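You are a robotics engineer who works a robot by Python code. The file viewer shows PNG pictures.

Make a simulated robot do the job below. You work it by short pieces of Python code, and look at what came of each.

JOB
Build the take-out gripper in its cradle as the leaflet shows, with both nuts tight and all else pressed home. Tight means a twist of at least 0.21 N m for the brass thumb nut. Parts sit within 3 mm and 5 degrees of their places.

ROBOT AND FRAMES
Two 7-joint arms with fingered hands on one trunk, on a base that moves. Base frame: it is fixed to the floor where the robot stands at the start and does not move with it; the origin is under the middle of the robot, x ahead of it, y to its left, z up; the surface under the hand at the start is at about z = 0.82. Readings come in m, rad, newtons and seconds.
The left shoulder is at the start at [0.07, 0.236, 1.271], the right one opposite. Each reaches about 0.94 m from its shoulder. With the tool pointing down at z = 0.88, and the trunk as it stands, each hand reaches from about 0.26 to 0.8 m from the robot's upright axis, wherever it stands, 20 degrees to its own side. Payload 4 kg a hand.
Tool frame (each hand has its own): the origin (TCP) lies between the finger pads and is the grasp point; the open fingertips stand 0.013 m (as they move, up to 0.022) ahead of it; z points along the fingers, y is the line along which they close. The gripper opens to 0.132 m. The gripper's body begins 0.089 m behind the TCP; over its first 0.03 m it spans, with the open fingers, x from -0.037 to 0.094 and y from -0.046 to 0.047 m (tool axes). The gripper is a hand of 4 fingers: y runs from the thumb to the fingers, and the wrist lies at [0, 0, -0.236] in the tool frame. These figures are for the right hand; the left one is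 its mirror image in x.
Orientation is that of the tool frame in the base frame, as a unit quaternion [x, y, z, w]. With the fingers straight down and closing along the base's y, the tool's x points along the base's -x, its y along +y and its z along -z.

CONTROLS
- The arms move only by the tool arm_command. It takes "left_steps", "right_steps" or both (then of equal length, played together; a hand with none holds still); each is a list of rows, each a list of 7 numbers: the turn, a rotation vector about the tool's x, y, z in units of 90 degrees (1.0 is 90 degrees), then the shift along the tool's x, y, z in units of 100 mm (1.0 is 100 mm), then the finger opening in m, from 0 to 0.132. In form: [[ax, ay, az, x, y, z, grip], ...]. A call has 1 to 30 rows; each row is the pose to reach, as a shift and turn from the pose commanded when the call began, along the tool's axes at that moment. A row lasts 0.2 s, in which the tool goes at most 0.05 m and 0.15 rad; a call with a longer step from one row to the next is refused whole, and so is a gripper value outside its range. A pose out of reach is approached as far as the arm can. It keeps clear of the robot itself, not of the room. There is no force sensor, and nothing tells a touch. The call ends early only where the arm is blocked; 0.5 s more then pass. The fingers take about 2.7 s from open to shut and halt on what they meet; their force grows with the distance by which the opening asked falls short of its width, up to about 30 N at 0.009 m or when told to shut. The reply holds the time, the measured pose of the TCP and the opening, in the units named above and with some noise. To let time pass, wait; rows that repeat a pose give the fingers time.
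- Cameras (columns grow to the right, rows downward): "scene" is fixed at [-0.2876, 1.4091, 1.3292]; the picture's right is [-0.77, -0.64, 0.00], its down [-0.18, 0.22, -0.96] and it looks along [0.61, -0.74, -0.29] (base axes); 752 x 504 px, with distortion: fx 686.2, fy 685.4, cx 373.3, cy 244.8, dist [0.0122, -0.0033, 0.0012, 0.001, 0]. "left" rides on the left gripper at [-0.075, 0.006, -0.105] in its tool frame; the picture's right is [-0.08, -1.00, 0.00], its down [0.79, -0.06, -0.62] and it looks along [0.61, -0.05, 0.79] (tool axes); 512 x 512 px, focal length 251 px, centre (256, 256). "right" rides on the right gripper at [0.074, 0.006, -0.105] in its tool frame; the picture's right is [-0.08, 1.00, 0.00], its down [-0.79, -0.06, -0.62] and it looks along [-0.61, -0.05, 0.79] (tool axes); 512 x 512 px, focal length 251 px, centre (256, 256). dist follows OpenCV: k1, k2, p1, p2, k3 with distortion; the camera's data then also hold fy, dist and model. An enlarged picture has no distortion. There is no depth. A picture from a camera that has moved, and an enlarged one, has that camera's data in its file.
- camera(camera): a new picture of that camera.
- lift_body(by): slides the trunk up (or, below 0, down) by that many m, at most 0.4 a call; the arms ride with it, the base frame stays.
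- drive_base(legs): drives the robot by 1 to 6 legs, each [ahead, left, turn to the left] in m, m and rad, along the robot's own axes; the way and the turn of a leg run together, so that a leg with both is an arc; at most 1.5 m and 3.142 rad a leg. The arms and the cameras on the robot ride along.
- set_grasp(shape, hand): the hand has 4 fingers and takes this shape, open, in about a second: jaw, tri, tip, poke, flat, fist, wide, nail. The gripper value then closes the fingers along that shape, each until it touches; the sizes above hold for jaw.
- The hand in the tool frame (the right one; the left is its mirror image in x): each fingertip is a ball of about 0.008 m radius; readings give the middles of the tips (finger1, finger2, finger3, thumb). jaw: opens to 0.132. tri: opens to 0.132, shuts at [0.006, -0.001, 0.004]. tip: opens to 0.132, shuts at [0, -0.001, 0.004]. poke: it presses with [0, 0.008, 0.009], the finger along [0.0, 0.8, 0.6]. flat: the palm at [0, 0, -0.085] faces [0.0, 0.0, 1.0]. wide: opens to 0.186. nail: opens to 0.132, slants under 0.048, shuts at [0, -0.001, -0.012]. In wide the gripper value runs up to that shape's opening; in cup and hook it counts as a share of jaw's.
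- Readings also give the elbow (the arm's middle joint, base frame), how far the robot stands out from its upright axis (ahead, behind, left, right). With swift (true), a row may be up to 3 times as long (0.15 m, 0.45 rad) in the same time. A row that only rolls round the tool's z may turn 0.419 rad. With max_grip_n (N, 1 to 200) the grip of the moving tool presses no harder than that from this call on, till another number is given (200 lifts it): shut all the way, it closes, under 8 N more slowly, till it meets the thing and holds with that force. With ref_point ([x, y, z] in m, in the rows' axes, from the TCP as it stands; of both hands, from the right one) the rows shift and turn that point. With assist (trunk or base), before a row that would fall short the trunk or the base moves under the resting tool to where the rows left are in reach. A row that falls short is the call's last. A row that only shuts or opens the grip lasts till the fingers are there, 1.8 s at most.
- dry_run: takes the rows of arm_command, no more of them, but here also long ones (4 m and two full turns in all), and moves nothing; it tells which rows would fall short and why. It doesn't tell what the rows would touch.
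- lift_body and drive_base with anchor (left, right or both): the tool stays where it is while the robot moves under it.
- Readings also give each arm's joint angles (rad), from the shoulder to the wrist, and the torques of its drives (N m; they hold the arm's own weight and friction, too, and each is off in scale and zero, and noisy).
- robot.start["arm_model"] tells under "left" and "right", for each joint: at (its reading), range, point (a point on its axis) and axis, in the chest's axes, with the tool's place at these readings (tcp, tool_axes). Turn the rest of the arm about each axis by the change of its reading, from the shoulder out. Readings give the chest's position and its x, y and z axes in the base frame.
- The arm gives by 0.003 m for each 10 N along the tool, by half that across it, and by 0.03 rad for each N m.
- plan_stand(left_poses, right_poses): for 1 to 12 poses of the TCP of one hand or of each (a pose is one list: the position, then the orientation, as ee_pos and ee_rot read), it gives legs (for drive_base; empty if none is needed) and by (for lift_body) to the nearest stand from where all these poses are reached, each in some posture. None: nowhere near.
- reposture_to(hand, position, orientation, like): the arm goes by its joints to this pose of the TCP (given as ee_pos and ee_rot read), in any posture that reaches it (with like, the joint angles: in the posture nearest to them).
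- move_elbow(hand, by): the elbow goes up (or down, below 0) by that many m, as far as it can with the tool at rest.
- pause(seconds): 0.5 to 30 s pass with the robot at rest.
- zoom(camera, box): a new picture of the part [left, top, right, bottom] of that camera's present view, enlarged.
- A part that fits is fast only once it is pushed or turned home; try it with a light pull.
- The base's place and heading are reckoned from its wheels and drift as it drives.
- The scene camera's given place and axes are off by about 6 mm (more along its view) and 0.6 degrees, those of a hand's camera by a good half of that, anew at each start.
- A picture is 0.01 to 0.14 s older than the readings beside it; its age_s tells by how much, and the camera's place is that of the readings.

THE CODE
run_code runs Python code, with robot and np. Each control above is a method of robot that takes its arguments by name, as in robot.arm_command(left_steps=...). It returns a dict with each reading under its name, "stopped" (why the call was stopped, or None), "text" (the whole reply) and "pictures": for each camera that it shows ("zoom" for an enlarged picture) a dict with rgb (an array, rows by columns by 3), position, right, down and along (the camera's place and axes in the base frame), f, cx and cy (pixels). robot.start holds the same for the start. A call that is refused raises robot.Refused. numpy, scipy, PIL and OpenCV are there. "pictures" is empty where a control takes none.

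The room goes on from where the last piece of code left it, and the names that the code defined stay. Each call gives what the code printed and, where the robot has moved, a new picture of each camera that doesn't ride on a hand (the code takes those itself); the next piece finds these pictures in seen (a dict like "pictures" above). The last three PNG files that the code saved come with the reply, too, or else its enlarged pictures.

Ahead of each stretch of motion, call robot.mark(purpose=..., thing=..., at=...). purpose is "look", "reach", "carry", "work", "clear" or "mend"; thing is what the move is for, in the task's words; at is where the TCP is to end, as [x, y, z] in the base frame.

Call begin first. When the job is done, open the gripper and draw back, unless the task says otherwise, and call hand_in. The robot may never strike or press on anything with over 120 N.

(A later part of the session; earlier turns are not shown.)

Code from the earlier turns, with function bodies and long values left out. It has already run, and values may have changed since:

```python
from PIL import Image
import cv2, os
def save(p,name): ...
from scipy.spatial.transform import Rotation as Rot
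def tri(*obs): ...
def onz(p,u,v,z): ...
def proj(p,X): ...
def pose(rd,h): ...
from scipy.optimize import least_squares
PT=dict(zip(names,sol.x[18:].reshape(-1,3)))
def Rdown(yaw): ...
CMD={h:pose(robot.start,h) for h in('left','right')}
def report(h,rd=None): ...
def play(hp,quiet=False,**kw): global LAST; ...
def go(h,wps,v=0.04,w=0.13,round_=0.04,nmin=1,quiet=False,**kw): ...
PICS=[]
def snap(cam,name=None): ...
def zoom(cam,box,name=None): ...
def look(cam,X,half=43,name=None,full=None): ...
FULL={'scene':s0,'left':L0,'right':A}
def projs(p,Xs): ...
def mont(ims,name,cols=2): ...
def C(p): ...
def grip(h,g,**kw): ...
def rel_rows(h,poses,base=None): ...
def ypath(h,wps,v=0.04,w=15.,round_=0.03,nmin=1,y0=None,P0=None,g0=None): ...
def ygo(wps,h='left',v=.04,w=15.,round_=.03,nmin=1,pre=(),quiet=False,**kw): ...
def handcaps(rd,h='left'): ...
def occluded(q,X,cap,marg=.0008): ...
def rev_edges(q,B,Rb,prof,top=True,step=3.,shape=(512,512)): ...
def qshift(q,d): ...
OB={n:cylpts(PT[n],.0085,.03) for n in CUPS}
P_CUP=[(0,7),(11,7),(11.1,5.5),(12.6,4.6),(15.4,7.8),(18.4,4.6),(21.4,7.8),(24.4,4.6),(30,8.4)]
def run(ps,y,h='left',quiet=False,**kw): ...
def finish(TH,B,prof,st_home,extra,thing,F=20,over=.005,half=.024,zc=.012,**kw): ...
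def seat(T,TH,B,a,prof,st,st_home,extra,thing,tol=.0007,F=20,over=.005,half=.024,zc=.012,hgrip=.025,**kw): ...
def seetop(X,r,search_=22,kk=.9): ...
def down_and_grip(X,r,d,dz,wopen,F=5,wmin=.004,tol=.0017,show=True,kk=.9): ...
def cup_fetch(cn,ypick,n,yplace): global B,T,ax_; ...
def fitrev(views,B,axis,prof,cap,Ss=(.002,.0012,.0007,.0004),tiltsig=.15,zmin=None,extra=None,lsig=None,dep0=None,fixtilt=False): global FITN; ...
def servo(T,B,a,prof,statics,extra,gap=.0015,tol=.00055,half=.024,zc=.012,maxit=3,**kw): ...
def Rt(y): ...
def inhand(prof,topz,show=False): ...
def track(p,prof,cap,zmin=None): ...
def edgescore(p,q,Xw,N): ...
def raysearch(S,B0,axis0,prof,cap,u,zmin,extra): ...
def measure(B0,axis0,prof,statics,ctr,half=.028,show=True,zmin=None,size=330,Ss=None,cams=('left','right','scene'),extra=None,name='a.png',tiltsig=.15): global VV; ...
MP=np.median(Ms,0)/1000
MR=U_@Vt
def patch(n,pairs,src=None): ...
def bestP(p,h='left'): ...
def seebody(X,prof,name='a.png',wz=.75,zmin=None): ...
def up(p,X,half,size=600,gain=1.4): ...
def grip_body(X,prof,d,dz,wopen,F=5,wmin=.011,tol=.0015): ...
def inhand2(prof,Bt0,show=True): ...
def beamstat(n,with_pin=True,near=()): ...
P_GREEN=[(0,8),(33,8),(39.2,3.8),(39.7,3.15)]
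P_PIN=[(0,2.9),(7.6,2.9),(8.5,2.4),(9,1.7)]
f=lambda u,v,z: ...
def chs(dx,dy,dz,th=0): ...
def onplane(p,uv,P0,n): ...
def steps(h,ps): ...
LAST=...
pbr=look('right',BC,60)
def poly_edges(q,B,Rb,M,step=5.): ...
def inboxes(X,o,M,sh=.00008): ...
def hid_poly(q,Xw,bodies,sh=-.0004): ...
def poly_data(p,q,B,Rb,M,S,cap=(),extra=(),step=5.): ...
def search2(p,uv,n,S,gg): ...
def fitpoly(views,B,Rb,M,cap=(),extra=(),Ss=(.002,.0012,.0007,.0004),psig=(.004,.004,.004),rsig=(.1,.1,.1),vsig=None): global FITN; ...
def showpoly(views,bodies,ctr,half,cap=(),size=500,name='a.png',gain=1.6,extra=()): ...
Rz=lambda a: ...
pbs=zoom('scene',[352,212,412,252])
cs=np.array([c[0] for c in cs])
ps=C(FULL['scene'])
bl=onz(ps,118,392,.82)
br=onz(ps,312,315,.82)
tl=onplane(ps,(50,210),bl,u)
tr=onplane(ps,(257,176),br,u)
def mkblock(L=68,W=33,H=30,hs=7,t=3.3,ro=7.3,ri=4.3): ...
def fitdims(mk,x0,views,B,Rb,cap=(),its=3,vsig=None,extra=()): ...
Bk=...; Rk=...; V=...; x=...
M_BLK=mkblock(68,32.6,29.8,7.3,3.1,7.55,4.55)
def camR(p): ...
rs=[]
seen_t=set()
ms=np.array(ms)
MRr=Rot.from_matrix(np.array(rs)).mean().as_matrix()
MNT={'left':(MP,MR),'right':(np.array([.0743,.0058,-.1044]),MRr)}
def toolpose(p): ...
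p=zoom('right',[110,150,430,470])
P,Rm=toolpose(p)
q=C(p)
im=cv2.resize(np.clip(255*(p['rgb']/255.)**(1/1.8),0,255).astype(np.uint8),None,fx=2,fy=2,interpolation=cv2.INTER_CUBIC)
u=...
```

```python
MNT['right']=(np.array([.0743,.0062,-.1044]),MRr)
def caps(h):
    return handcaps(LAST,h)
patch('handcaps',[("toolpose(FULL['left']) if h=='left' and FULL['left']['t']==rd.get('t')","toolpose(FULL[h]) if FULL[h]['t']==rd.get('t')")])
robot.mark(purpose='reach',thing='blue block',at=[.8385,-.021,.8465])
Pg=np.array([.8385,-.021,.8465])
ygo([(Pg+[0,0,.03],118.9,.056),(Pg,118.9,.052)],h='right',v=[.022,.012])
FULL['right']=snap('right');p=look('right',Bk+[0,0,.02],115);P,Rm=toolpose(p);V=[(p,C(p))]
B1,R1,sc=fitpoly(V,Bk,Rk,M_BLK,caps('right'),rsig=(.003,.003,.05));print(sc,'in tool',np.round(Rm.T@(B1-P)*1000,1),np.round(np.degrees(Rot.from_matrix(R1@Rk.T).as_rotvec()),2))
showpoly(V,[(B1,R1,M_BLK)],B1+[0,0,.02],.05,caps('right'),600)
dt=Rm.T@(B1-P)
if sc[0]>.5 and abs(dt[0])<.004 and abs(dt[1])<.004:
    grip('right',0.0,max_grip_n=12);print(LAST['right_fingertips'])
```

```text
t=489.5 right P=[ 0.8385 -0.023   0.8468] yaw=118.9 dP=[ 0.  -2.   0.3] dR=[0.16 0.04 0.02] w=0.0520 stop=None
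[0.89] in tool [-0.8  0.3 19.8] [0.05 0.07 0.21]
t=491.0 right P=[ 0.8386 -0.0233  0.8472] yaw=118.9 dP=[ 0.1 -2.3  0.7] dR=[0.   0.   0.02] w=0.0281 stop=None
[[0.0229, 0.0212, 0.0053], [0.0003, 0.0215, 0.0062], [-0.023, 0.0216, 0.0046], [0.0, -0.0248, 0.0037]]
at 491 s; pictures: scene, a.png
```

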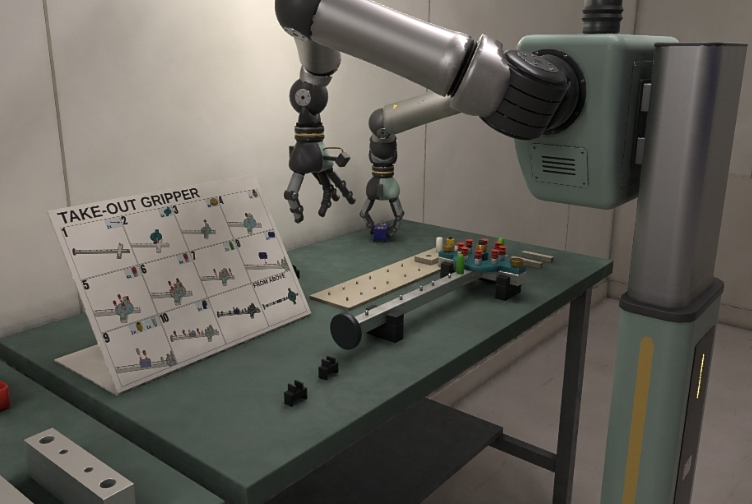

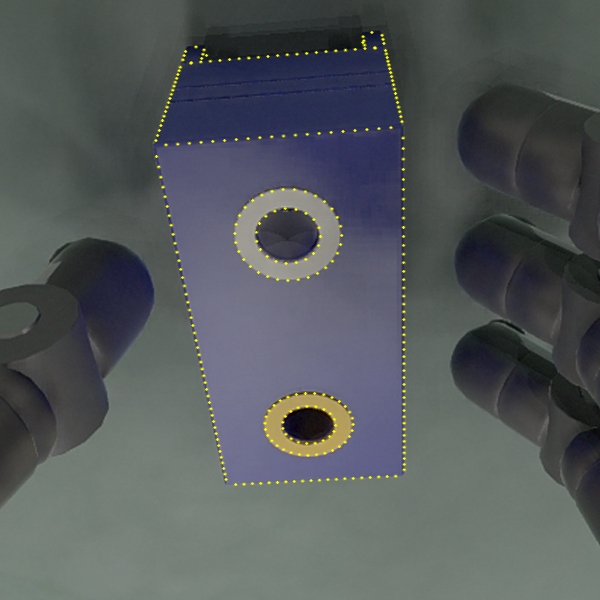

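```python
HP={}
def inhand_poly(h,M,Bt0,Rt0,zc=.02,half=115,name=None,Ss=(.002,.0012,.0007,.0004),hv=.05):
    FULL[h]=snap(h);P,Rm=toolpose(FULL[h]);B0=P+Rm@Bt0;R0=Rm@Rt0;p=look(h,B0+[0,0,zc],half);V=[(p,C(p))]
    B1,R1,sc=fitpoly(V,B0,R0,M,caps(h),Ss=Ss,rsig=(.05,.05,.05));HP.update(Bt=Rm.T@(B1-P),Rt=Rm.T@R1,s=sc[0])
    if name: showpoly(V,[(B1,R1,M)],B1+[0,0,zc],hv,caps(h),500,name)
    return p
inhand_poly('right',M_BLK,dt,Rm.T@R1,name='a.png');print(np.round(HP['Bt']*1000,1),np.round(np.degrees(Rot.from_matrix(HP['Rt']@(Rm.T@R1).T).as_rotvec()),2),HP['s']);print(np.round(HP['Rt'],3))
TB=(PT['pin3']+PT['pin4'])/2;RB=Rz(np.degrees(np.arctan2(1,.0022)))
def carry_poly(h,T,RT,gap,yaw,via,v,w=7.3,bias=(0,0,0)):
    R1=RT@HP['Rt'].T;Pe=T+[0,0,gap]-R1@HP['Bt']+bias;rv=Rot.from_matrix(R1@Rdown(yaw).T).as_rotvec()
    ps,y=ypath(h,via(Pe)+[(Pe+[0,0,.012],yaw,None),(Pe,yaw,None)],v=v,w=w,round_=.035);n=len(ps)
    ps=[(P,Rot.from_rotvec(rv*np.clip((i-3)/max(1,n-9),0,1)).as_matrix()@R,g) for i,(P,R,g) in enumerate(ps)];print('fix',np.round(np.degrees(rv),2),'end',Pe,n,steps(h,ps))
    return ps,y,Pe
P0=CMD['right'][0].copy()
ps,y,Pe=carry_poly('right',TB,RB,.006,270,lambda Pe:[(P0+[0,0,.02],119,None),(P0+[-.02,.01,.085],125,None),([.54,.16,.968],215,None),([Pe[0],Pe[1],.96],270,None)],v=[.012,.025,.036,.036,.018,.007],bias=(.001,.0005,0))
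print(robot.dry_run(right_steps=rel_rows('right',ps[:30]))['text'])
```

```text
[-0.8 -0.7 20.1] [-0.21 -0.02  0.18] 0.88
[[ 1.     0.003 -0.006]
 [ 0.003 -1.    -0.002]
 [-0.006  0.002 -1.   ]]
fix [-0.36  0.14  0.02] end [0.4271 0.3579 0.9114] 30 (np.float64(0.0298), 0.1296)
every row is in reach
right fingertips at the last pose, as now bent (base frame): [[0.448, 0.38, 0.907], [0.448, 0.357, 0.906], [0.448, 0.334, 0.907], [0.401, 0.357, 0.908]]
at 491 s; pictures: scene, a.png
```

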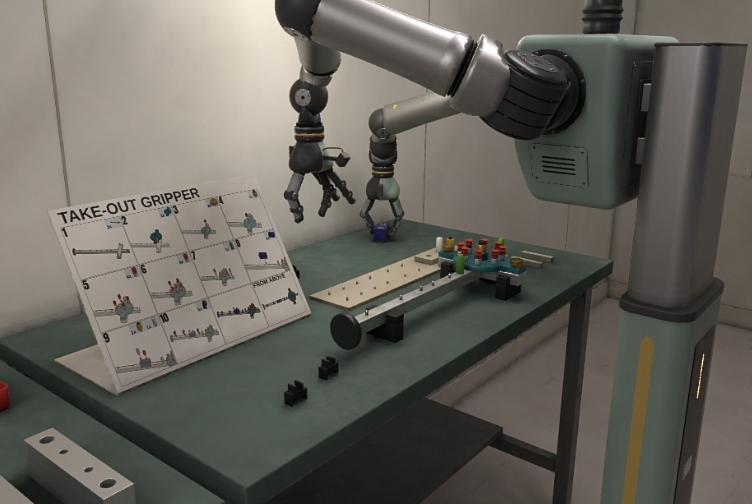

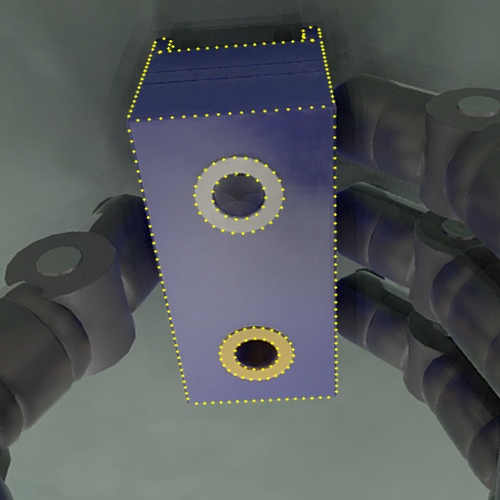

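```python
SD=np.array([-.00088,-.00008])
CS=lambda p:qshift(C(p),SD)
pa=look('scene',np.array([.4255,.33,.885]),42);pb=look('scene',np.array([.4255,.48,.885]),42)
for n,p in(('pin5',pa),('pin4',pa),('pin3',pa),('pin2',pb),('pin1',pb)):
    q=CS(p);Bp,a,e=fitrev([(p,q)],PT[n]-[0,0,.009],[0,0,1],P_PIN,[],Ss=(.0008,.0005),tiltsig=.001);d=Bp-PT[n]+[0,0,.009];print(n,np.round([d@q['right']*1000,d@q['down']*1000],2),e,FITN)
M_BEAM=dict(boxes=[((-12.5,-100,-25),(12.5,340,0))],g=(.01,.04));BEAM=(np.array([.4251,.2365,.8763]),Rz(-np.degrees(.0022)),M_BEAM)
pins=[(PT[n]-[0,0,.009],np.eye(3),P_PIN) for n in('pin1','pin2','pin3','pin4','pin5')]
ims=showpoly([(pa,CS(pa))],[BEAM]+pins,np.array([.4255,.34,.875]),.05,size=750,name=None)+showpoly([(pb,CS(pb))],[BEAM]+pins,np.array([.4255,.49,.875]),.05,size=750,name=None);mont(ims,'a.png',2)
```

```text
pin5 [-0.01 -0.34] 0.14 {'scene': 34}
pin4 [ 0.01 -0.25] 0.17 {'scene': 38}
pin3 [ 0.09 -0.19] 0.19 {'scene': 37}
pin2 [ 0.12 -0.24] 0.13 {'scene': 37}
pin1 [ 0.14 -0.58] 0.16 {'scene': 39}
at 491 s; pictures: a.png
```

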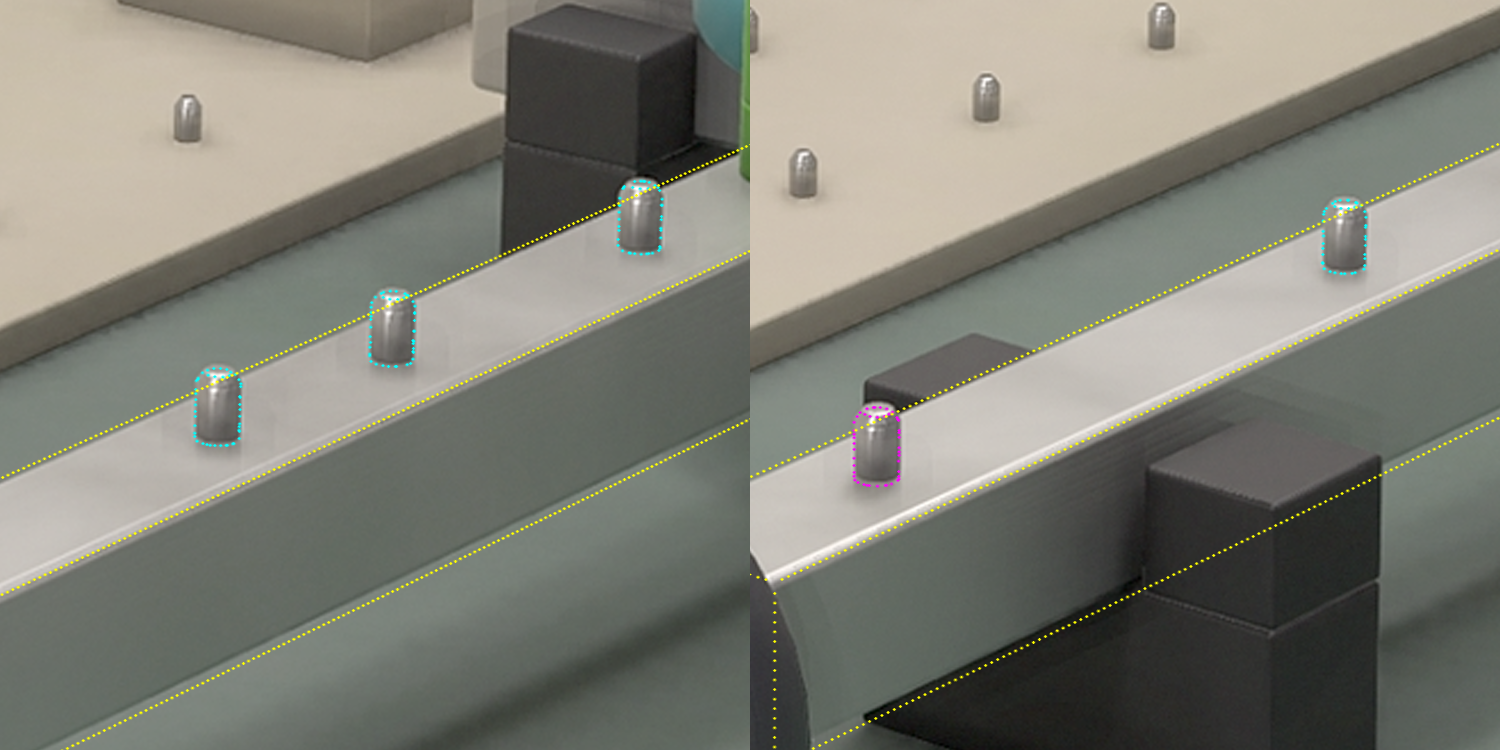

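```python
SD=np.array([-.0008,-.00033])
M_BEAM=dict(boxes=[((-12,-100,-24),(12,340,0))],g=(.01,.04));BEAM=(BEAM[0],BEAM[1],M_BEAM)
robot.mark(purpose='carry',thing='blue block',at=[float(Pe[0]),float(Pe[1]),.8964])
run(ps,y,h='right');print(LAST['right_joint angles'])
inhand_poly('right',M_BLK,HP['Bt'],HP['Rt']);print(np.round(HP['Bt']*1000,1),HP['s']);P,Rm=toolpose(FULL['right'])
Bk,Rk=P+Rm@HP['Bt'],Rm@HP['Rt'];print(np.round((Bk-TB)*1000,2),np.round(np.degrees(Rot.from_matrix(Rk@RB.T).as_rotvec()),2))
pr1=zoom('right',[116,0,396,280]);ps1=look('scene',TB+[0,0,.005],42)
ims=showpoly([(pr1,C(pr1))],[(Bk,Rk,M_BLK),BEAM]+pins,TB+[0,.045,0],.075,caps('right'),750,None,extra=[(Bk,Rk,M_BLK)])+showpoly([(ps1,CS(ps1))],[(Bk,Rk,M_BLK),BEAM]+pins,TB+[0,0,.008],.05,caps('right'),750,None,extra=[(Bk,Rk,M_BLK)]);mont(ims,'a.png',2);save(FULL['right'],'b.png')
```

```text
t=498.1 right P=[0.4261 0.3579 0.9111] yaw=-89.9 dP=[-1.  -0.  -0.3] dR=[0.03 0.19 0.06] w=0.0280 stop=None
[1.969, -0.321, -1.963, 1.888, -0.97, 0.208, -2.519]
[-0.7 -0.7 19.7] 0.96
[-0.06 -0.36  7.62] [-0.61  1.04  0.46]
at 498 s; pictures: scene, a.png, b.png
```

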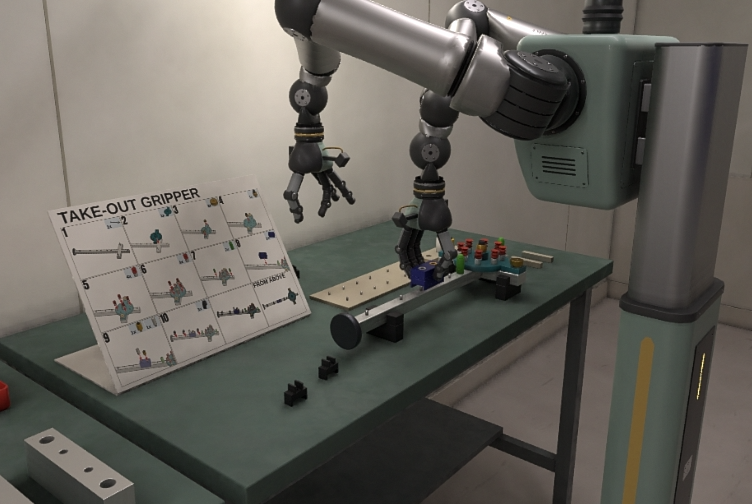

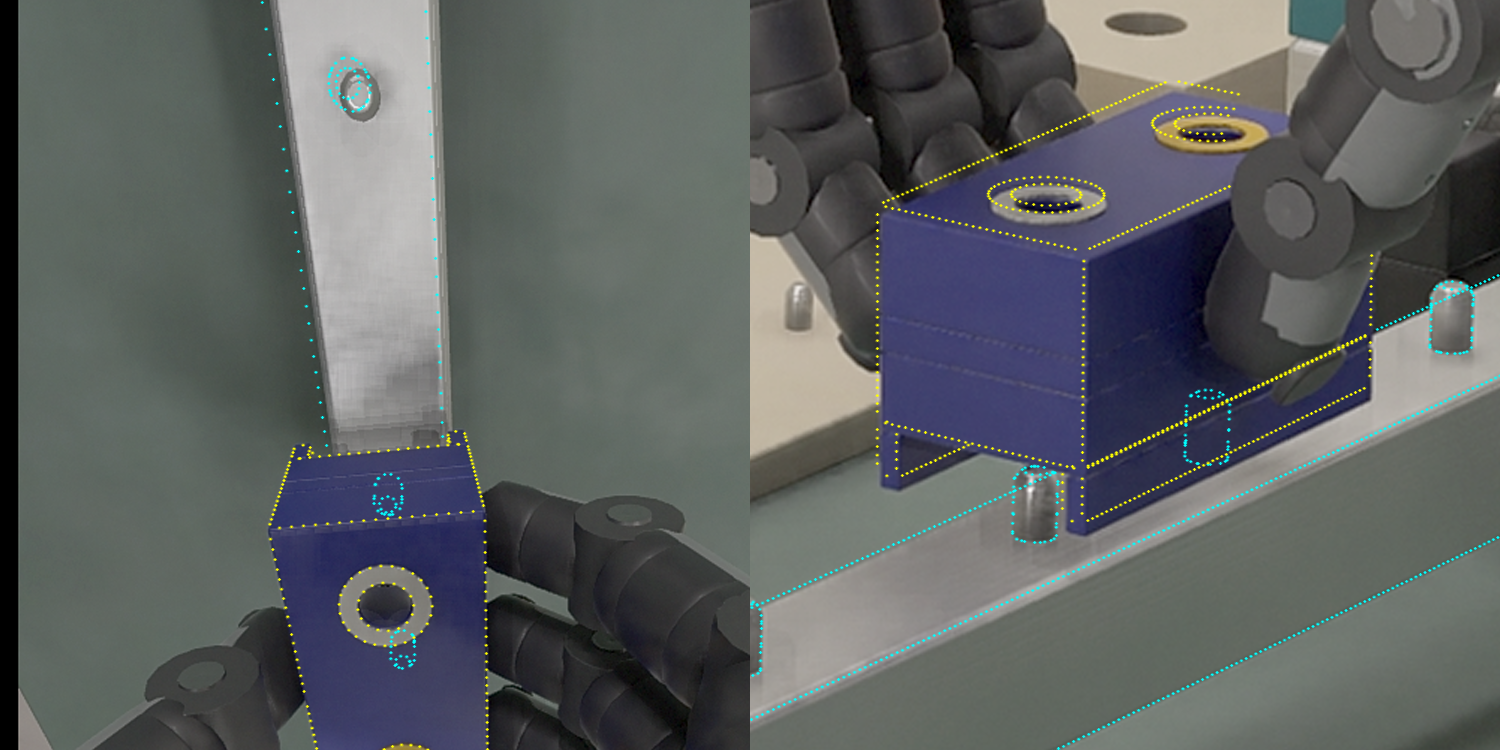

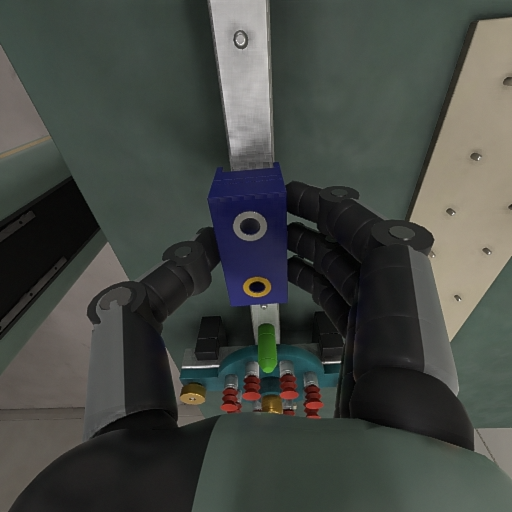

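```python
def body_data(p,q,body,S,cap,extra,step=5.):
    B,Rb,M=body;u=proj(q,B);H,W=p['rgb'].shape[:2]
    if (B-q['position'])@q['along']<.02: return None
    ex=[b for b in extra if b is not body and not(b[2] is M and np.allclose(b[0],B))]
    if isinstance(M,dict):
        X,N=poly_edges(q,B,Rb,M,step*(3 if M is M_BEAM else 1));gg=M.get('g',(.015,.06))
    else:
        mg=.045*q['f']/np.linalg.norm(B-q['position'])
        if not(-mg<u[0]<W+mg and -mg<u[1]<H+mg): return None
        X,N=rev_edges(q,B,Rb,M,step=3.5);gg=(.015,.06)
    Xw=X@Rb.T+B;uv=projs(q,Xw);ok=(uv[:,0]>4)&(uv[:,0]<W-4)&(uv[:,1]>4)&(uv[:,1]<H-4)&((Xw-q['position'])@q['along']>.02)
    X,N,Xw,uv=X[ok],N[ok],Xw[ok],uv[ok]
    if len(X)<3: return None
    ok=~occluded(q,Xw,cap,.0006)&~hid_poly(q,Xw,[b for b in ex if b[2] is not M_BEAM or body[2] is M_BEAM]+[b for b in ex if b[2] is M_BEAM and False]);X,N,Xw,uv=X[ok],N[ok],Xw[ok],uv[ok]
    if len(X)<3: return None
    pxm=q['f']/np.linalg.norm(Xw.mean(0)-q['position']);o,w=search2(p,uv,N,max(2,S*pxm),gg);return X,N,uv+o[:,None]*N,w,pxm
def mv6(q,d,piv):
    Rr=Rot.from_rotvec(d[3:6]*10).as_matrix();q=dict(q)
    for k in('right','down','along'): q[k]=Rr@q[k]
    q['position']=piv+Rr@(q['position']-piv)+d[:3];return q
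def joint(hviews,sviews,part,statics,cap,piv,Ss=(.002,.0012,.0007,.0004),x0=None,rsig=(.04,.04,.04),psig=.003,occ=(),use_part=True):
    """part pose and hand-camera correction together; the part starts rigid with the hand"""
    B0,R0,M=part;x=np.zeros(14) if x0 is None else x0.copy();global FITN
    sg=np.r_[[.0013]*3,[.0035/10]*3,[psig]*3,np.array(rsig)/50,[.00012]*2]
    def un(x):
        Rr=Rot.from_rotvec(x[3:6]*10).as_matrix();return piv+Rr@(B0-piv)+x[:3]+x[6:9],Rot.from_rotvec(x[9:12]*50).as_matrix()@Rr@R0
    cam=lambda i,x:mv6(hviews[i][1],x[:6],piv) if i<len(hviews) else qshift(sviews[i-len(hviews)][1],x[12:14])
    allv=list(hviews)+list(sviews)
    for S in Ss:
        B,Rb=un(x);pb=(B,Rb,M);D=[];cp=[(a+x[:3],b+x[:3],r) for a,b,r in cap];ex=[pb]+list(statics)+list(occ)
        for i,(p,_) in enumerate(allv):
            q=cam(i,x);hand=i<len(hviews)
            if p.get('part',True) and use_part:
                d=body_data(p,q,pb,min(S,.0007) if hand else S,cp,ex)
                if d: D.append((i,None,d))
            for b in statics:
                if b[2] is M_BEAM and (S>.0013 or not hand): continue
                d=body_data(p,q,b,S if hand else min(S,.0005),cp,ex)
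                if d: D.append((i,b,(d[0]@b[1].T+b[0],)+d[1:]))
        fs=max(1,S*1500)
        def res(x):
            B,Rb=un(x);cs=[cam(i,x) for i in range(len(allv))]
            return [((projs(cs[i],X@Rb.T+B if b is None else X)-tg)*N).sum(1)/max(1,pxm*.00015) for i,b,(X,N,tg,w,pxm) in D]
        def f(x):
            r=np.concatenate([r*d[2][3]*(.4 if d[1] is not None and d[1][2] is M_BEAM else 1) for r,d in zip(res(x),D)]);return np.r_[np.sign(r)*fs*np.sqrt(np.log1p((r/fs)**2)),x/sg]
        x=least_squares(f,x,x_scale=np.minimum(sg,1e-3)).x
    info={}
    for r,(i,b,d) in zip(res(x),D):
        k=allv[i][0]['cam'][0]+('P' if b is None else 'S');info.setdefault(k,[]).append(d[3]*(np.abs(r)<1.3))
    FITN={k:(len(np.concatenate(v)),round(float(np.concatenate(v).mean()),2)) for k,v in info.items()}
    return (*un(x),x,[(p,cam(i,x)) for i,(p,_) in enumerate(allv)])
def pinb(n): return (PT[n]-[0,0,.009],np.eye(3),P_PIN)
GR6=(PT['pin6']-[0,0,.0089],np.eye(3),P_GREEN)
CUPS=[(PT[m]-[0,0,.00865],np.eye(3),P_CUP) for m in('q1','q2','q0','q3')]
def meas_block(T,name='a.png'):
    global VV
    p=inhand_poly('right',M_BLK,HP['Bt'],HP['Rt'],Ss=(.001,.0006,.0004));P,Rm=toolpose(p);B0,R0=P+Rm@HP['Bt'],Rm@HP['Rt']
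    hv=[p,look('right',PT['pin2'],45),look('right',PT['pin6']+[0,0,.01],55)]
    for k in hv[1:]: k['part']=False
    s=look('scene',TB+[0,0,.005],42);st=[pinb(n) for n in('pin2','pin3','pin5')]+[GR6,BEAM]+CUPS;cap=caps('right')
    B,Rb,x,VV=joint([(k,C(k)) for k in hv],[(s,CS(s))],(B0,R0,M_BLK),st,cap,P,Ss=(.0025,.002,.0012,.0007,.0004),psig=.0005,rsig=(.01,.01,.005))
    print('B-T',np.round((B-T)*1000,2),'rot',np.round(np.degrees(Rot.from_matrix(Rb@RB.T).as_rotvec()),2),'cam',np.round(x[:3]*1000,1),np.round(np.degrees(x[3:6]*10),2),'slip',np.round(x[6:9]*1000,1),np.round(HP['Bt']*1000,1),FITN)
    if name:
        pb=(B,Rb,M_BLK);ims=showpoly([VV[0]],[pb]+st,B+[0,.01,.015],.045,cap,500,None,extra=[pb])+showpoly([VV[1]],[pb]+st,PT['pin2'],.02,cap,500,None,extra=[pb])+showpoly([VV[2]],[pb]+st,PT['pin6']+[0,0,.01],.035,cap,500,None,extra=[pb])+showpoly([VV[3]],[pb]+st,B+[0,0,.005],.05,cap,500,None,extra=[pb]);mont(ims,name,4)
    return B,Rb
Bk,Rk=meas_block(TB)
```

```text
B-T [-1.57  1.03  6.9 ] rot [-0.5   1.08  0.48] cam [-1.5  1.3 -0.8] [ 0.09 -0.02  0.01] slip [-0.  0.  0.] [-0.7 -0.7 19.7] {'rP': (339, 0.98), 'rS': (1106, 0.78), 'sP': (335, 0.93), 'sS': (451, 0.9)}
at 498 s; pictures: a.png
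```

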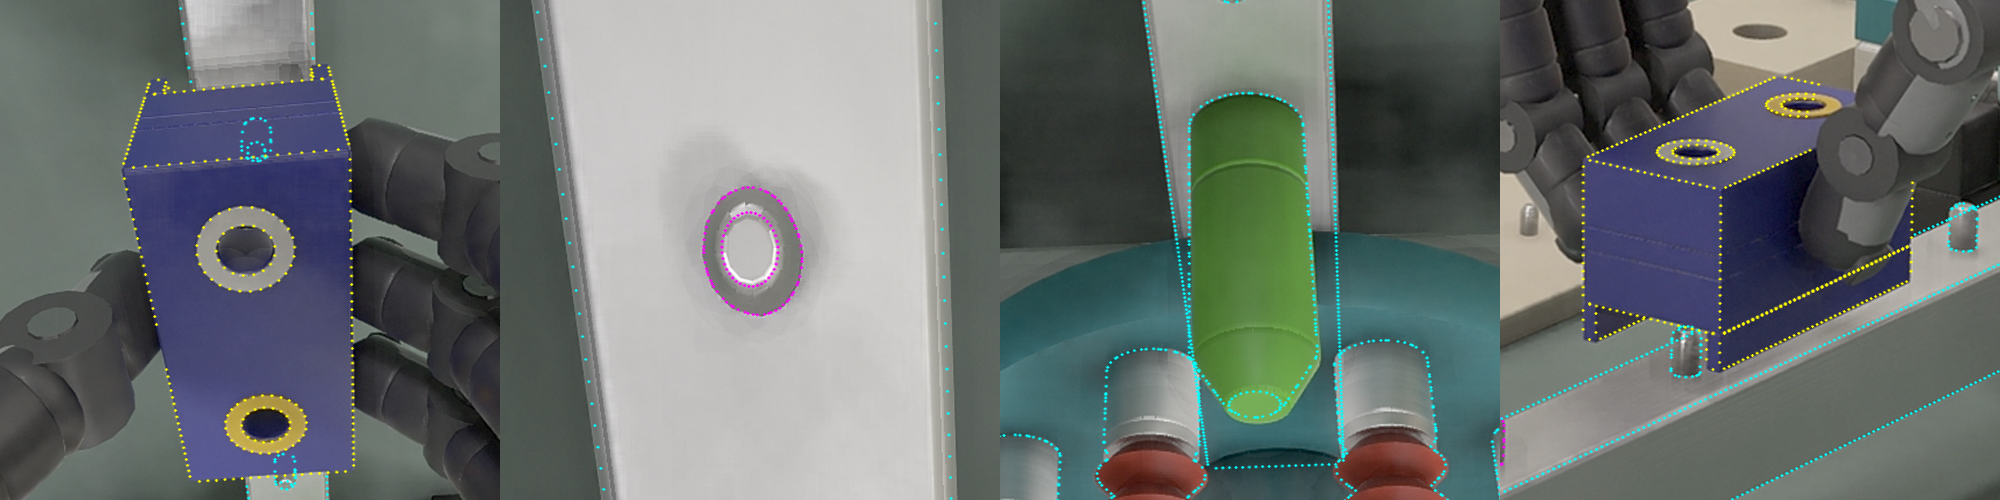

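```python
M_BEAM['boxes']=[((-12.4,-100,-24.5),(12.4,340,-.4))]
def correct(h,B,Rb,T,RT,kr=1.,v=.002,g=None,**kw):
    Rc=Rot.from_rotvec(kr*Rot.from_matrix(RT@Rb.T).as_rotvec()).as_matrix();arm=CMD[h][1]@HP['Bt']
    P=CMD[h][0]+(T-B)+arm-Rc@arm
    return go(h,[(P,Rc@CMD[h][1],g)],v=v,w=.02,nmin=3,quiet=True,**kw)
correct('right',Bk,Rk,TB+[0,0,.0015],RB);report('right')
Bk,Rk=meas_block(TB)
```

```text
t=499.3 right P=[0.4274 0.3568 0.9049] yaw=-90.2 dP=[-0.9  0.1 -1.1] dR=[-0.38  0.06  0.22] w=0.0280 stop=None
B-T [ 0.14 -0.77  1.25] rot [-0.27  0.01  0.15] cam [-1.   1.1 -0.3] [ 0.14 -0.04 -0.09] slip [-0.1 -0.1 -0.1] [-0.6 -0.7 19.7] {'rP': (339, 0.97), 'rS': (1118, 0.78), 'sP': (334, 0.93), 'sS': (435, 0.9)}
at 499 s; pictures: scene, a.png
```

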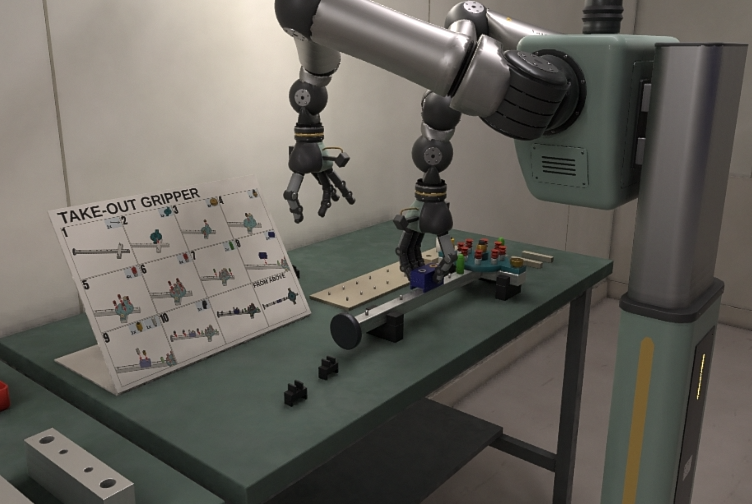

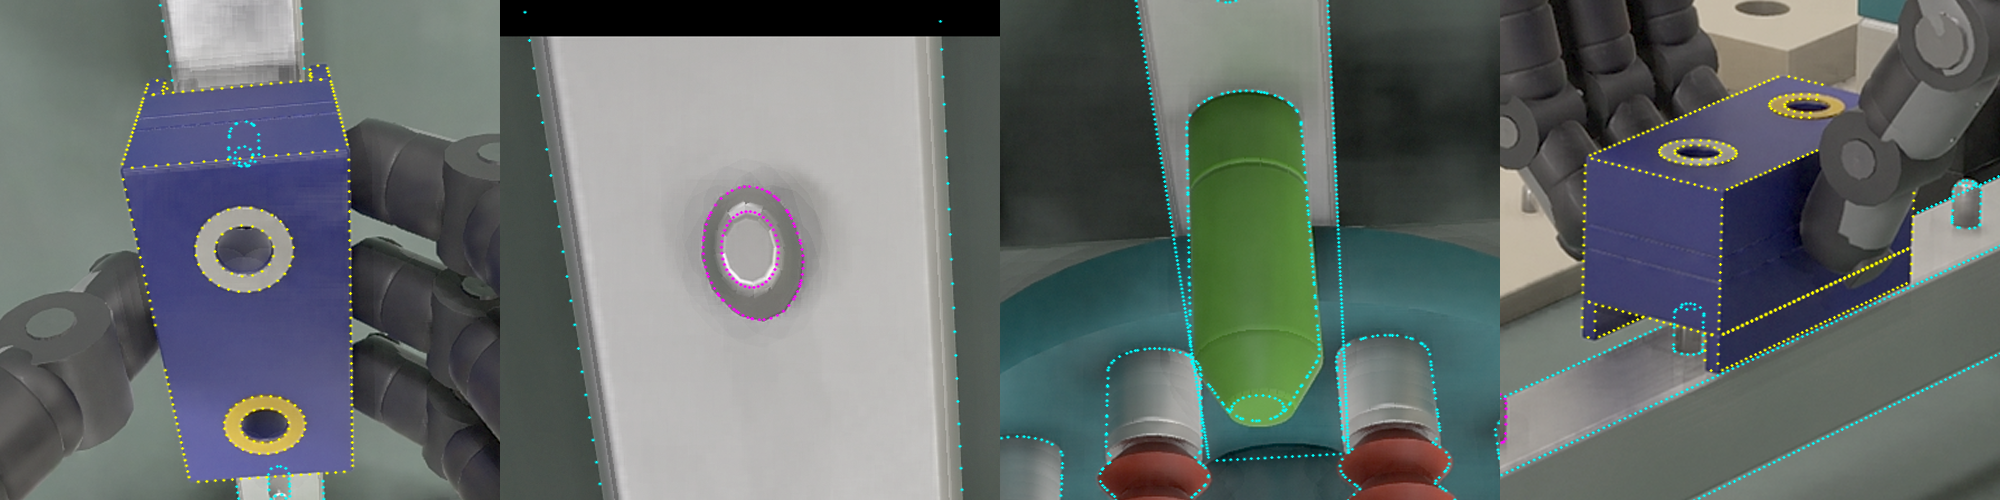

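```python
P0=CMD['right'][0].copy();R0=CMD['right'][1]
play({'right':[(P0+[0,.0006,z],R0,0.) for z in(-.0003,-.001,-.002,-.0033,-.0046,-.0055)]})
Bk,Rk=meas_block(TB);print(LAST['right_joint torques'])
```

```text
t=500.8 right P=[0.4277 0.3551 0.9022] yaw=-90.3 dP=[-0.6 -2.2  1.7] dR=[-0.38  0.05  0.14] w=0.0280 stop=None
B-T [ 0.06 -0.24 -3.86] rot [-0.16  0.    0.16] cam [-0.3  0.9  0.7] [0.22 0.   0.05] slip [ 0.  0. -0.] [-0.6 -0.8 19.7] {'rP': (339, 0.97), 'rS': (1190, 0.78), 'sP': (333, 0.91), 'sS': (422, 0.9)}
[13.69, 3.44, 7.54, -1.5, 0.16, 0.03, 0.14]
at 501 s; pictures: scene, a.png
```

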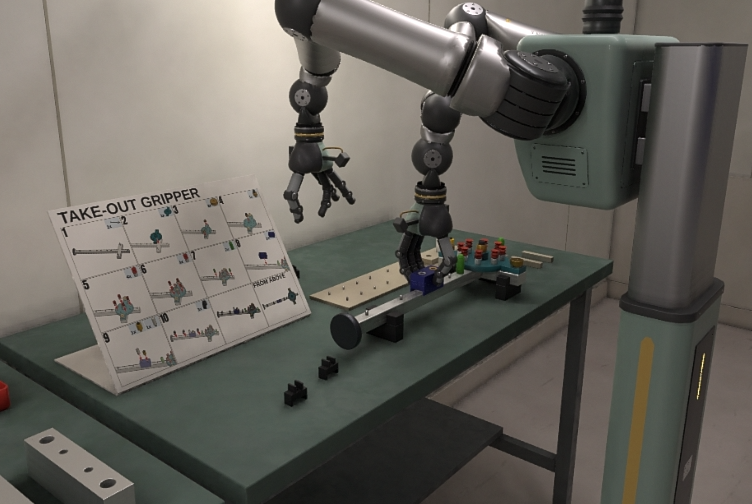

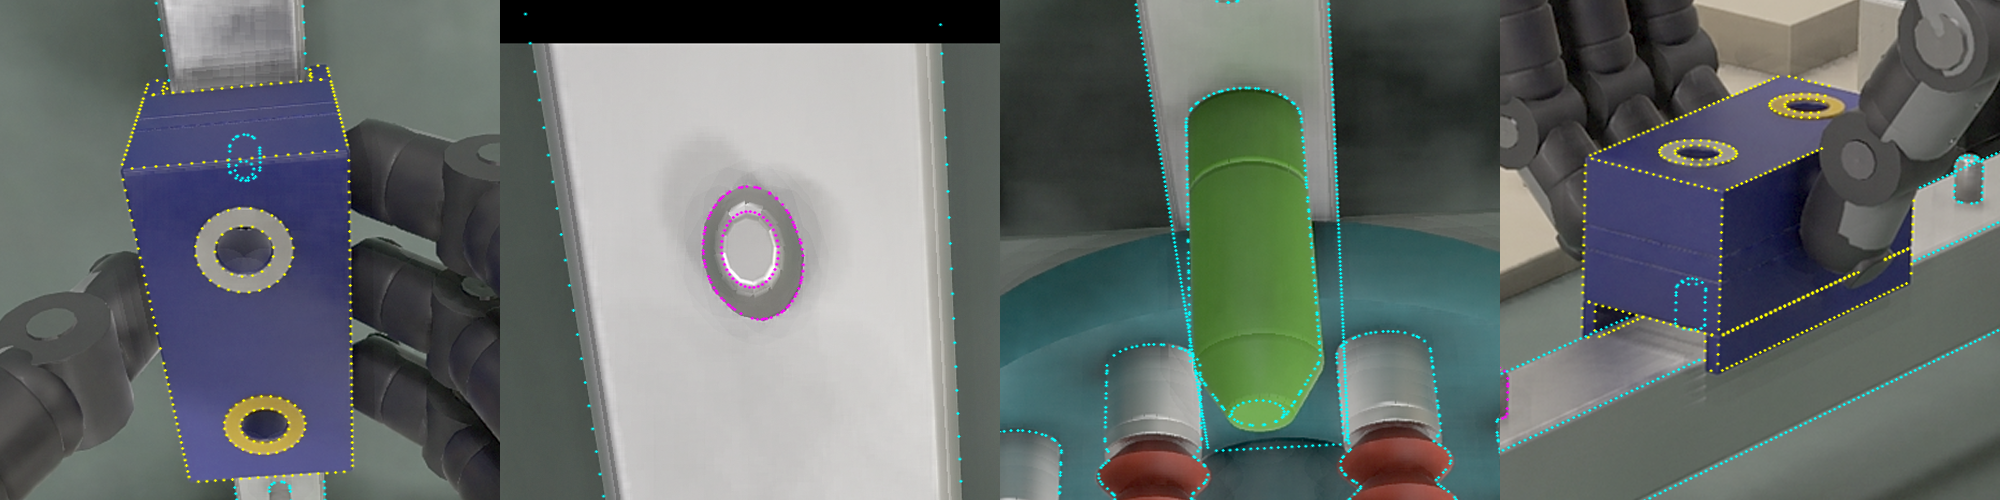

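```python
TH=TB-[0,0,.009]
robot.mark(purpose='work',thing='blue block',at=[float(v) for v in CMD['right'][0]-[0,0,.005]])
go('right',[(CMD['right'][0]+[0,0,-.0051-.0075],None,None)],v=.002,max_grip_n=28)
Bk,Rk=meas_block(TH);print(LAST['right_joint torques'])
```

```text
t=502.7 right P=[0.4278 0.3578 0.8948] yaw=-90.2 dP=[-0.5  0.5  6.9] dR=[-0.14 -0.03  0.3 ] w=0.0288 stop=None
B-T [-0.09  0.01  0.25] rot [ 0.11  0.09 -0.08] cam [-1.4  0.5 -0.4] [ 0.15 -0.22  0.  ] slip [-0. -0.  0.] [-0.6 -0.8 17.7] {'rP': (341, 0.99), 'rS': (1198, 0.69), 'sP': (325, 0.88), 'sS': (409, 0.9)}
[10.73, 1.36, 3.03, -1.03, 0.26, -0.47, 0.14]
at 503 s; pictures: scene, a.png
```

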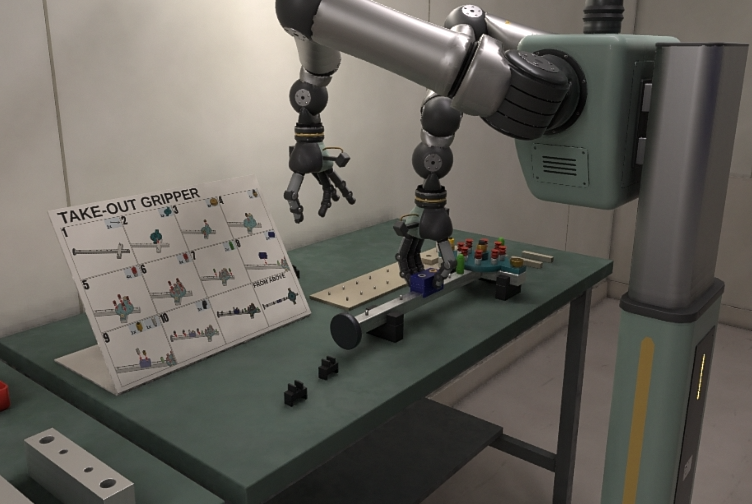

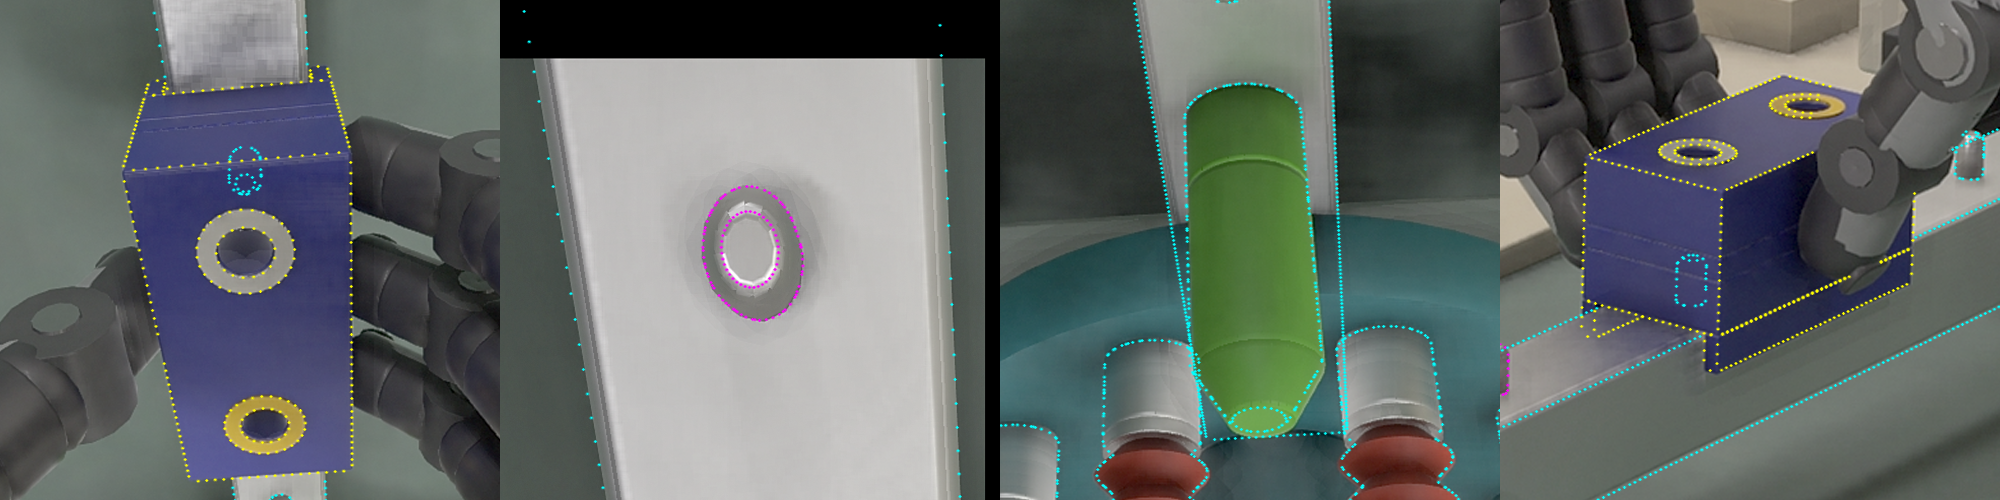

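```python
go('right',[(CMD['right'][0]+[0,0,-.004],None,None)],v=.002)
Bk,Rk=meas_block(TH,None);print(LAST['right_joint torques'])
go('right',[(CMD['right'][0]+[0,0,.0125],None,None)],v=.003)
Bk,Rk=meas_block(TH);print(LAST['right_joint torques'])
```

```text
t=503.7 right P=[0.4285 0.357  0.893 ] yaw=-90.3 dP=[ 0.2 -0.3  9.1] dR=[ 0.02 -0.19  0.14] w=0.0291 stop=None
B-T [-0.06 -0.08  0.23] rot [ 0.1   0.11 -0.08] cam [-1.2  0.6  0.1] [0.15 0.12 0.09] slip [0. 0. 0.] [-0.8 -0.9 17. ] {'rP': (343, 0.99), 'rS': (1218, 0.67), 'sP': (322, 0.88), 'sS': (406, 0.89)}
[7.79, 0.52, 1.1, -0.55, 0.59, -0.84, 0.19]
t=505.1 right P=[0.4271 0.3571 0.8969] yaw=-90.3 dP=[-1.2 -0.2  0.5] dR=[-0.14 -0.19  0.14] w=0.0287 stop=None
B-T [-0.05 -0.07  0.25] rot [ 0.11  0.1  -0.07] cam [-1.9 -0.5 -1.1] [ 0.21 -0.06  0.03] slip [ 0.1 -0.2 -0.1] [-0.5 -0.9 18.8] {'rP': (340, 0.98), 'rS': (1176, 0.71), 'sP': (330, 0.88), 'sS': (410, 0.9)}
[15.36, 3.85, 8.27, -1.79, 0.19, -0.44, 0.19]
at 505 s; pictures: scene, a.png
```

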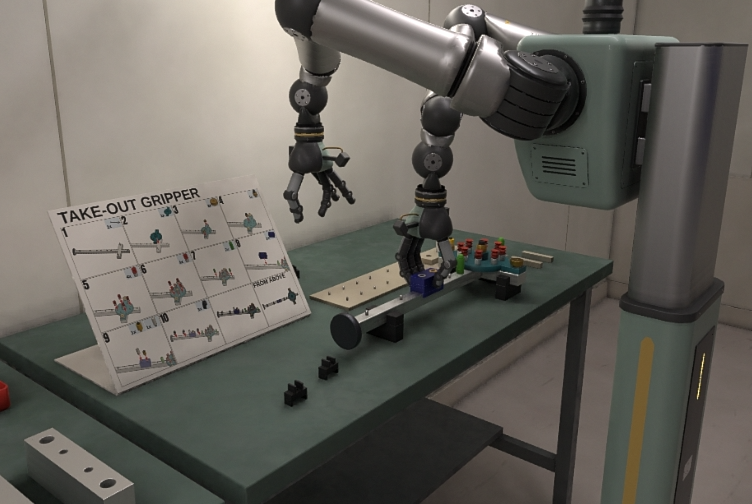

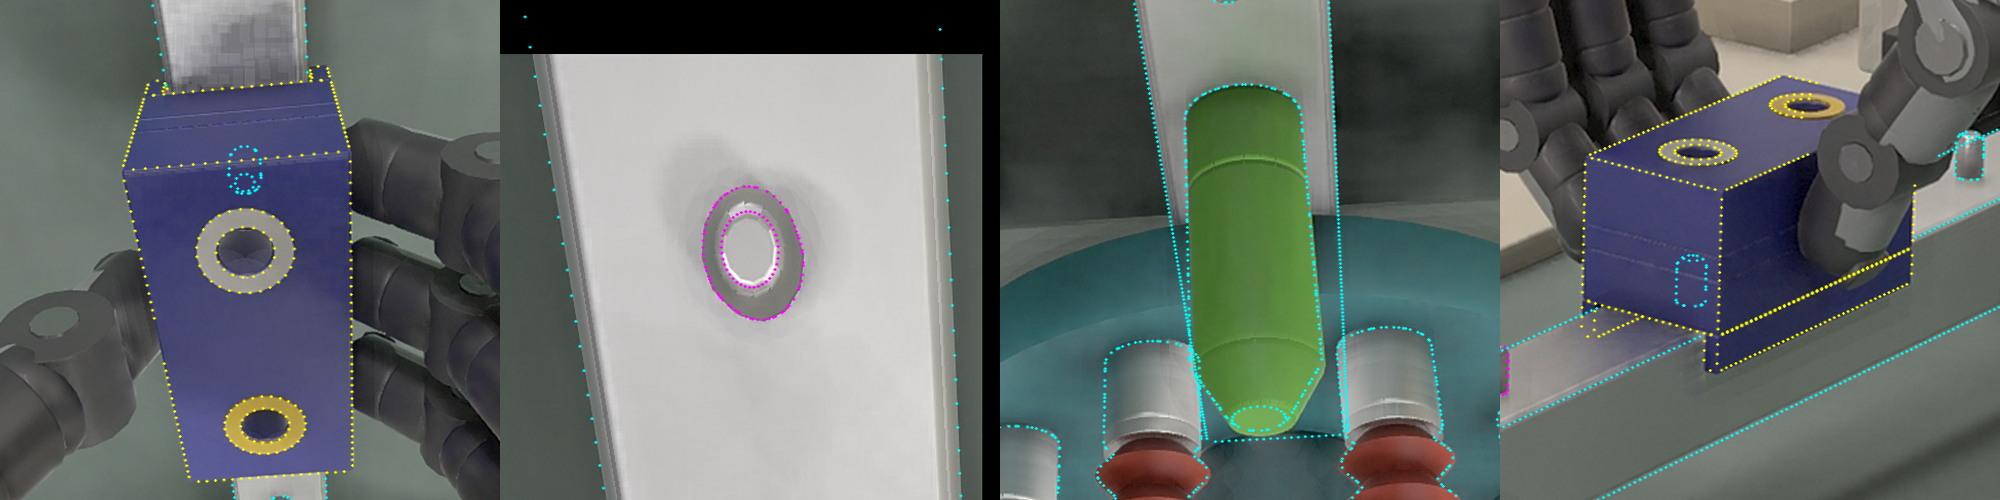

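```python
go('right',[(CMD['right'][0]+[0,0,.002],None,None)],v=.002)
Bk,Rk=meas_block(TH,None);print(LAST['right_joint torques'])
BLK=(Bk.copy(),Rk.copy(),M_BLK)
HW=Bk+Rk@[.019,0,.0304];HY=Bk+Rk@[-.019,0,.0304];print(HW,HY)
mont([look('scene',np.array([.61,.012,.86]),42),zoom('scene',[112,318,200,377])],'a.png',2)
```

```text
t=505.8 right P=[0.4292 0.3565 0.8966] yaw=-90.3 dP=[ 0.9 -0.8 -1.8] dR=[-0.22 -0.27  0.14] w=0.0286 stop=None
B-T [-0.   -0.05  0.77] rot [ 0.23  0.13 -0.07] cam [-0.9 -0.3 -1.7] [ 0.05 -0.14  0.01] slip [0.  0.  0.2] [-0.7 -0.9 19.6] {'rP': (340, 0.99), 'rS': (1184, 0.71), 'sP': (331, 0.88), 'sS': (398, 0.89)}
[17.18, 4.36, 9.18, -2.48, 0.35, -0.55, 0.23]
[0.4255 0.3753 0.9075] [0.4254 0.3373 0.9074]
at 506 s; pictures: scene, a.png
```

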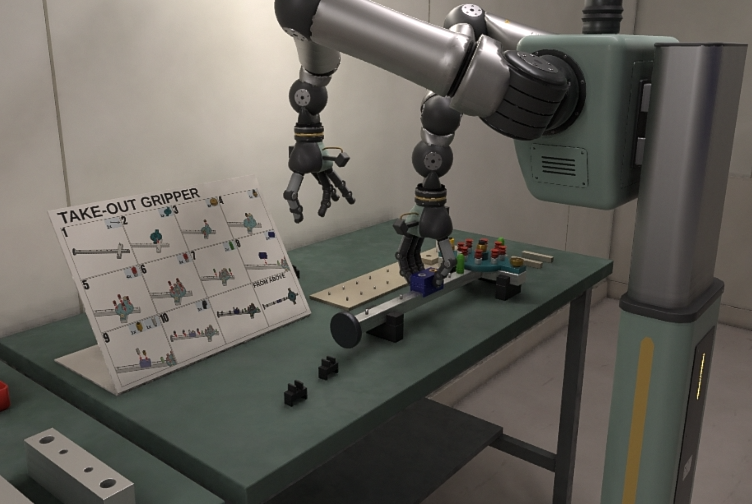

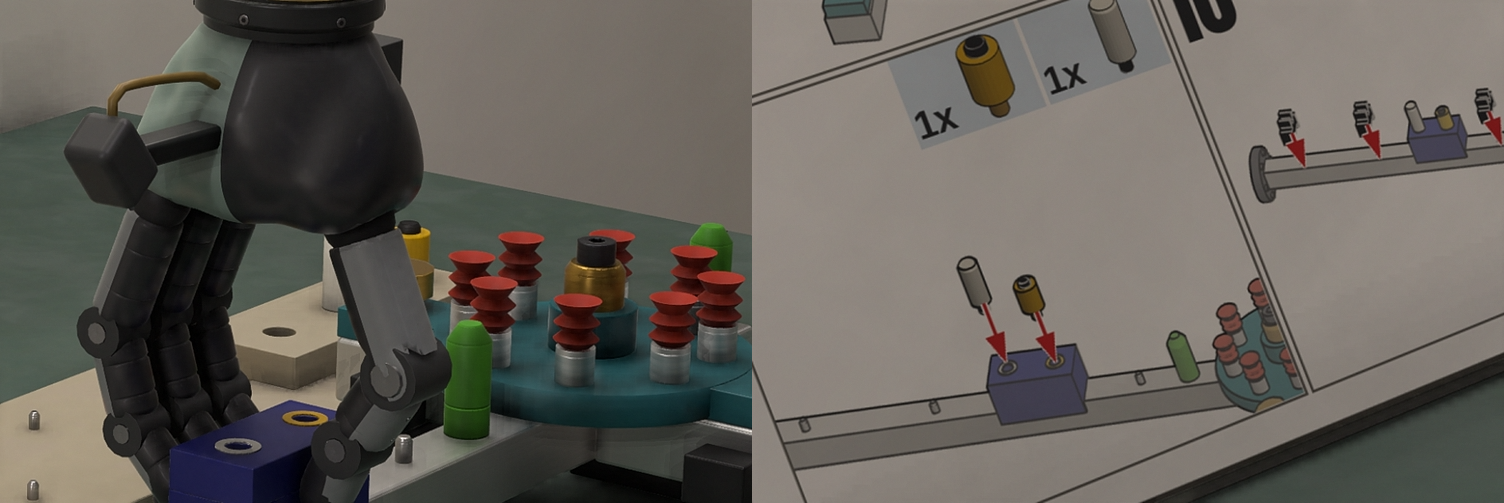

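```python
def pinchk(ns=('pin1','pin2')):
    p=look('scene',np.array([.4255,.48,.885]),42);q=CS(p)
    for n in ns:
        Bp,a,e=fitrev([(p,q)],PT[n]-[0,0,.009],[0,0,1],P_PIN,[],Ss=(.0015,.0008,.0005),tiltsig=.001);d=Bp-PT[n]+[0,0,.009];print(n,'right,down',np.round([d@q['right']*1000,d@q['down']*1000],2),e)
pinchk()
robot.mark(purpose='clear',thing='blue block',at=[float(v) for v in CMD['right'][0]+[0,0,.05]])
P0=CMD['right'][0].copy();R0=CMD['right'][1]
play({'right':[(P0+[0,0,-.0015],R0,0.),(P0+[0,0,-.003],R0,0.),(P0+[0,0,-.004],R0,0.)]+[(P0+[0,0,-.004],R0,.05)]*3});pinchk()
HP0=dict(HP);Bk,Rk=meas_block(TH);print(LAST['right_fingertips'])
```

```text
pin1 right,down [ 0.1  -0.59] 0.22
pin2 right,down [ 0.11 -1.29] 0.25
t=508.1 right P=[0.4281 0.3567 0.8939] yaw=-90.3 dP=[-0.2 -0.6 -0.5] dR=[-0.14 -0.03  0.14] w=0.0510 stop=None
pin1 right,down [-0.06 -0.31] 0.06
pin2 right,down [-0.08  0.05] 0.05
B-T [-0.1  -0.09  0.26] rot [ 0.06  0.17 -0.07] cam [-1.1 -0.4  0.9] [ 0.05 -0.01 -0.07] slip [-0.   0.1  0.1] [-0.5 -0.8 18.7] {'rP': (347, 0.99), 'rS': (1232, 0.68), 'sP': (351, 0.93), 'sS': (381, 0.92)}
[[0.0238, 0.0329, 0.0055], [0.0003, 0.0335, 0.0063], [-0.0231, 0.0331, 0.0045], [0.0001, -0.0353, 0.0034]]
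at 508 s; pictures: scene, a.png
```

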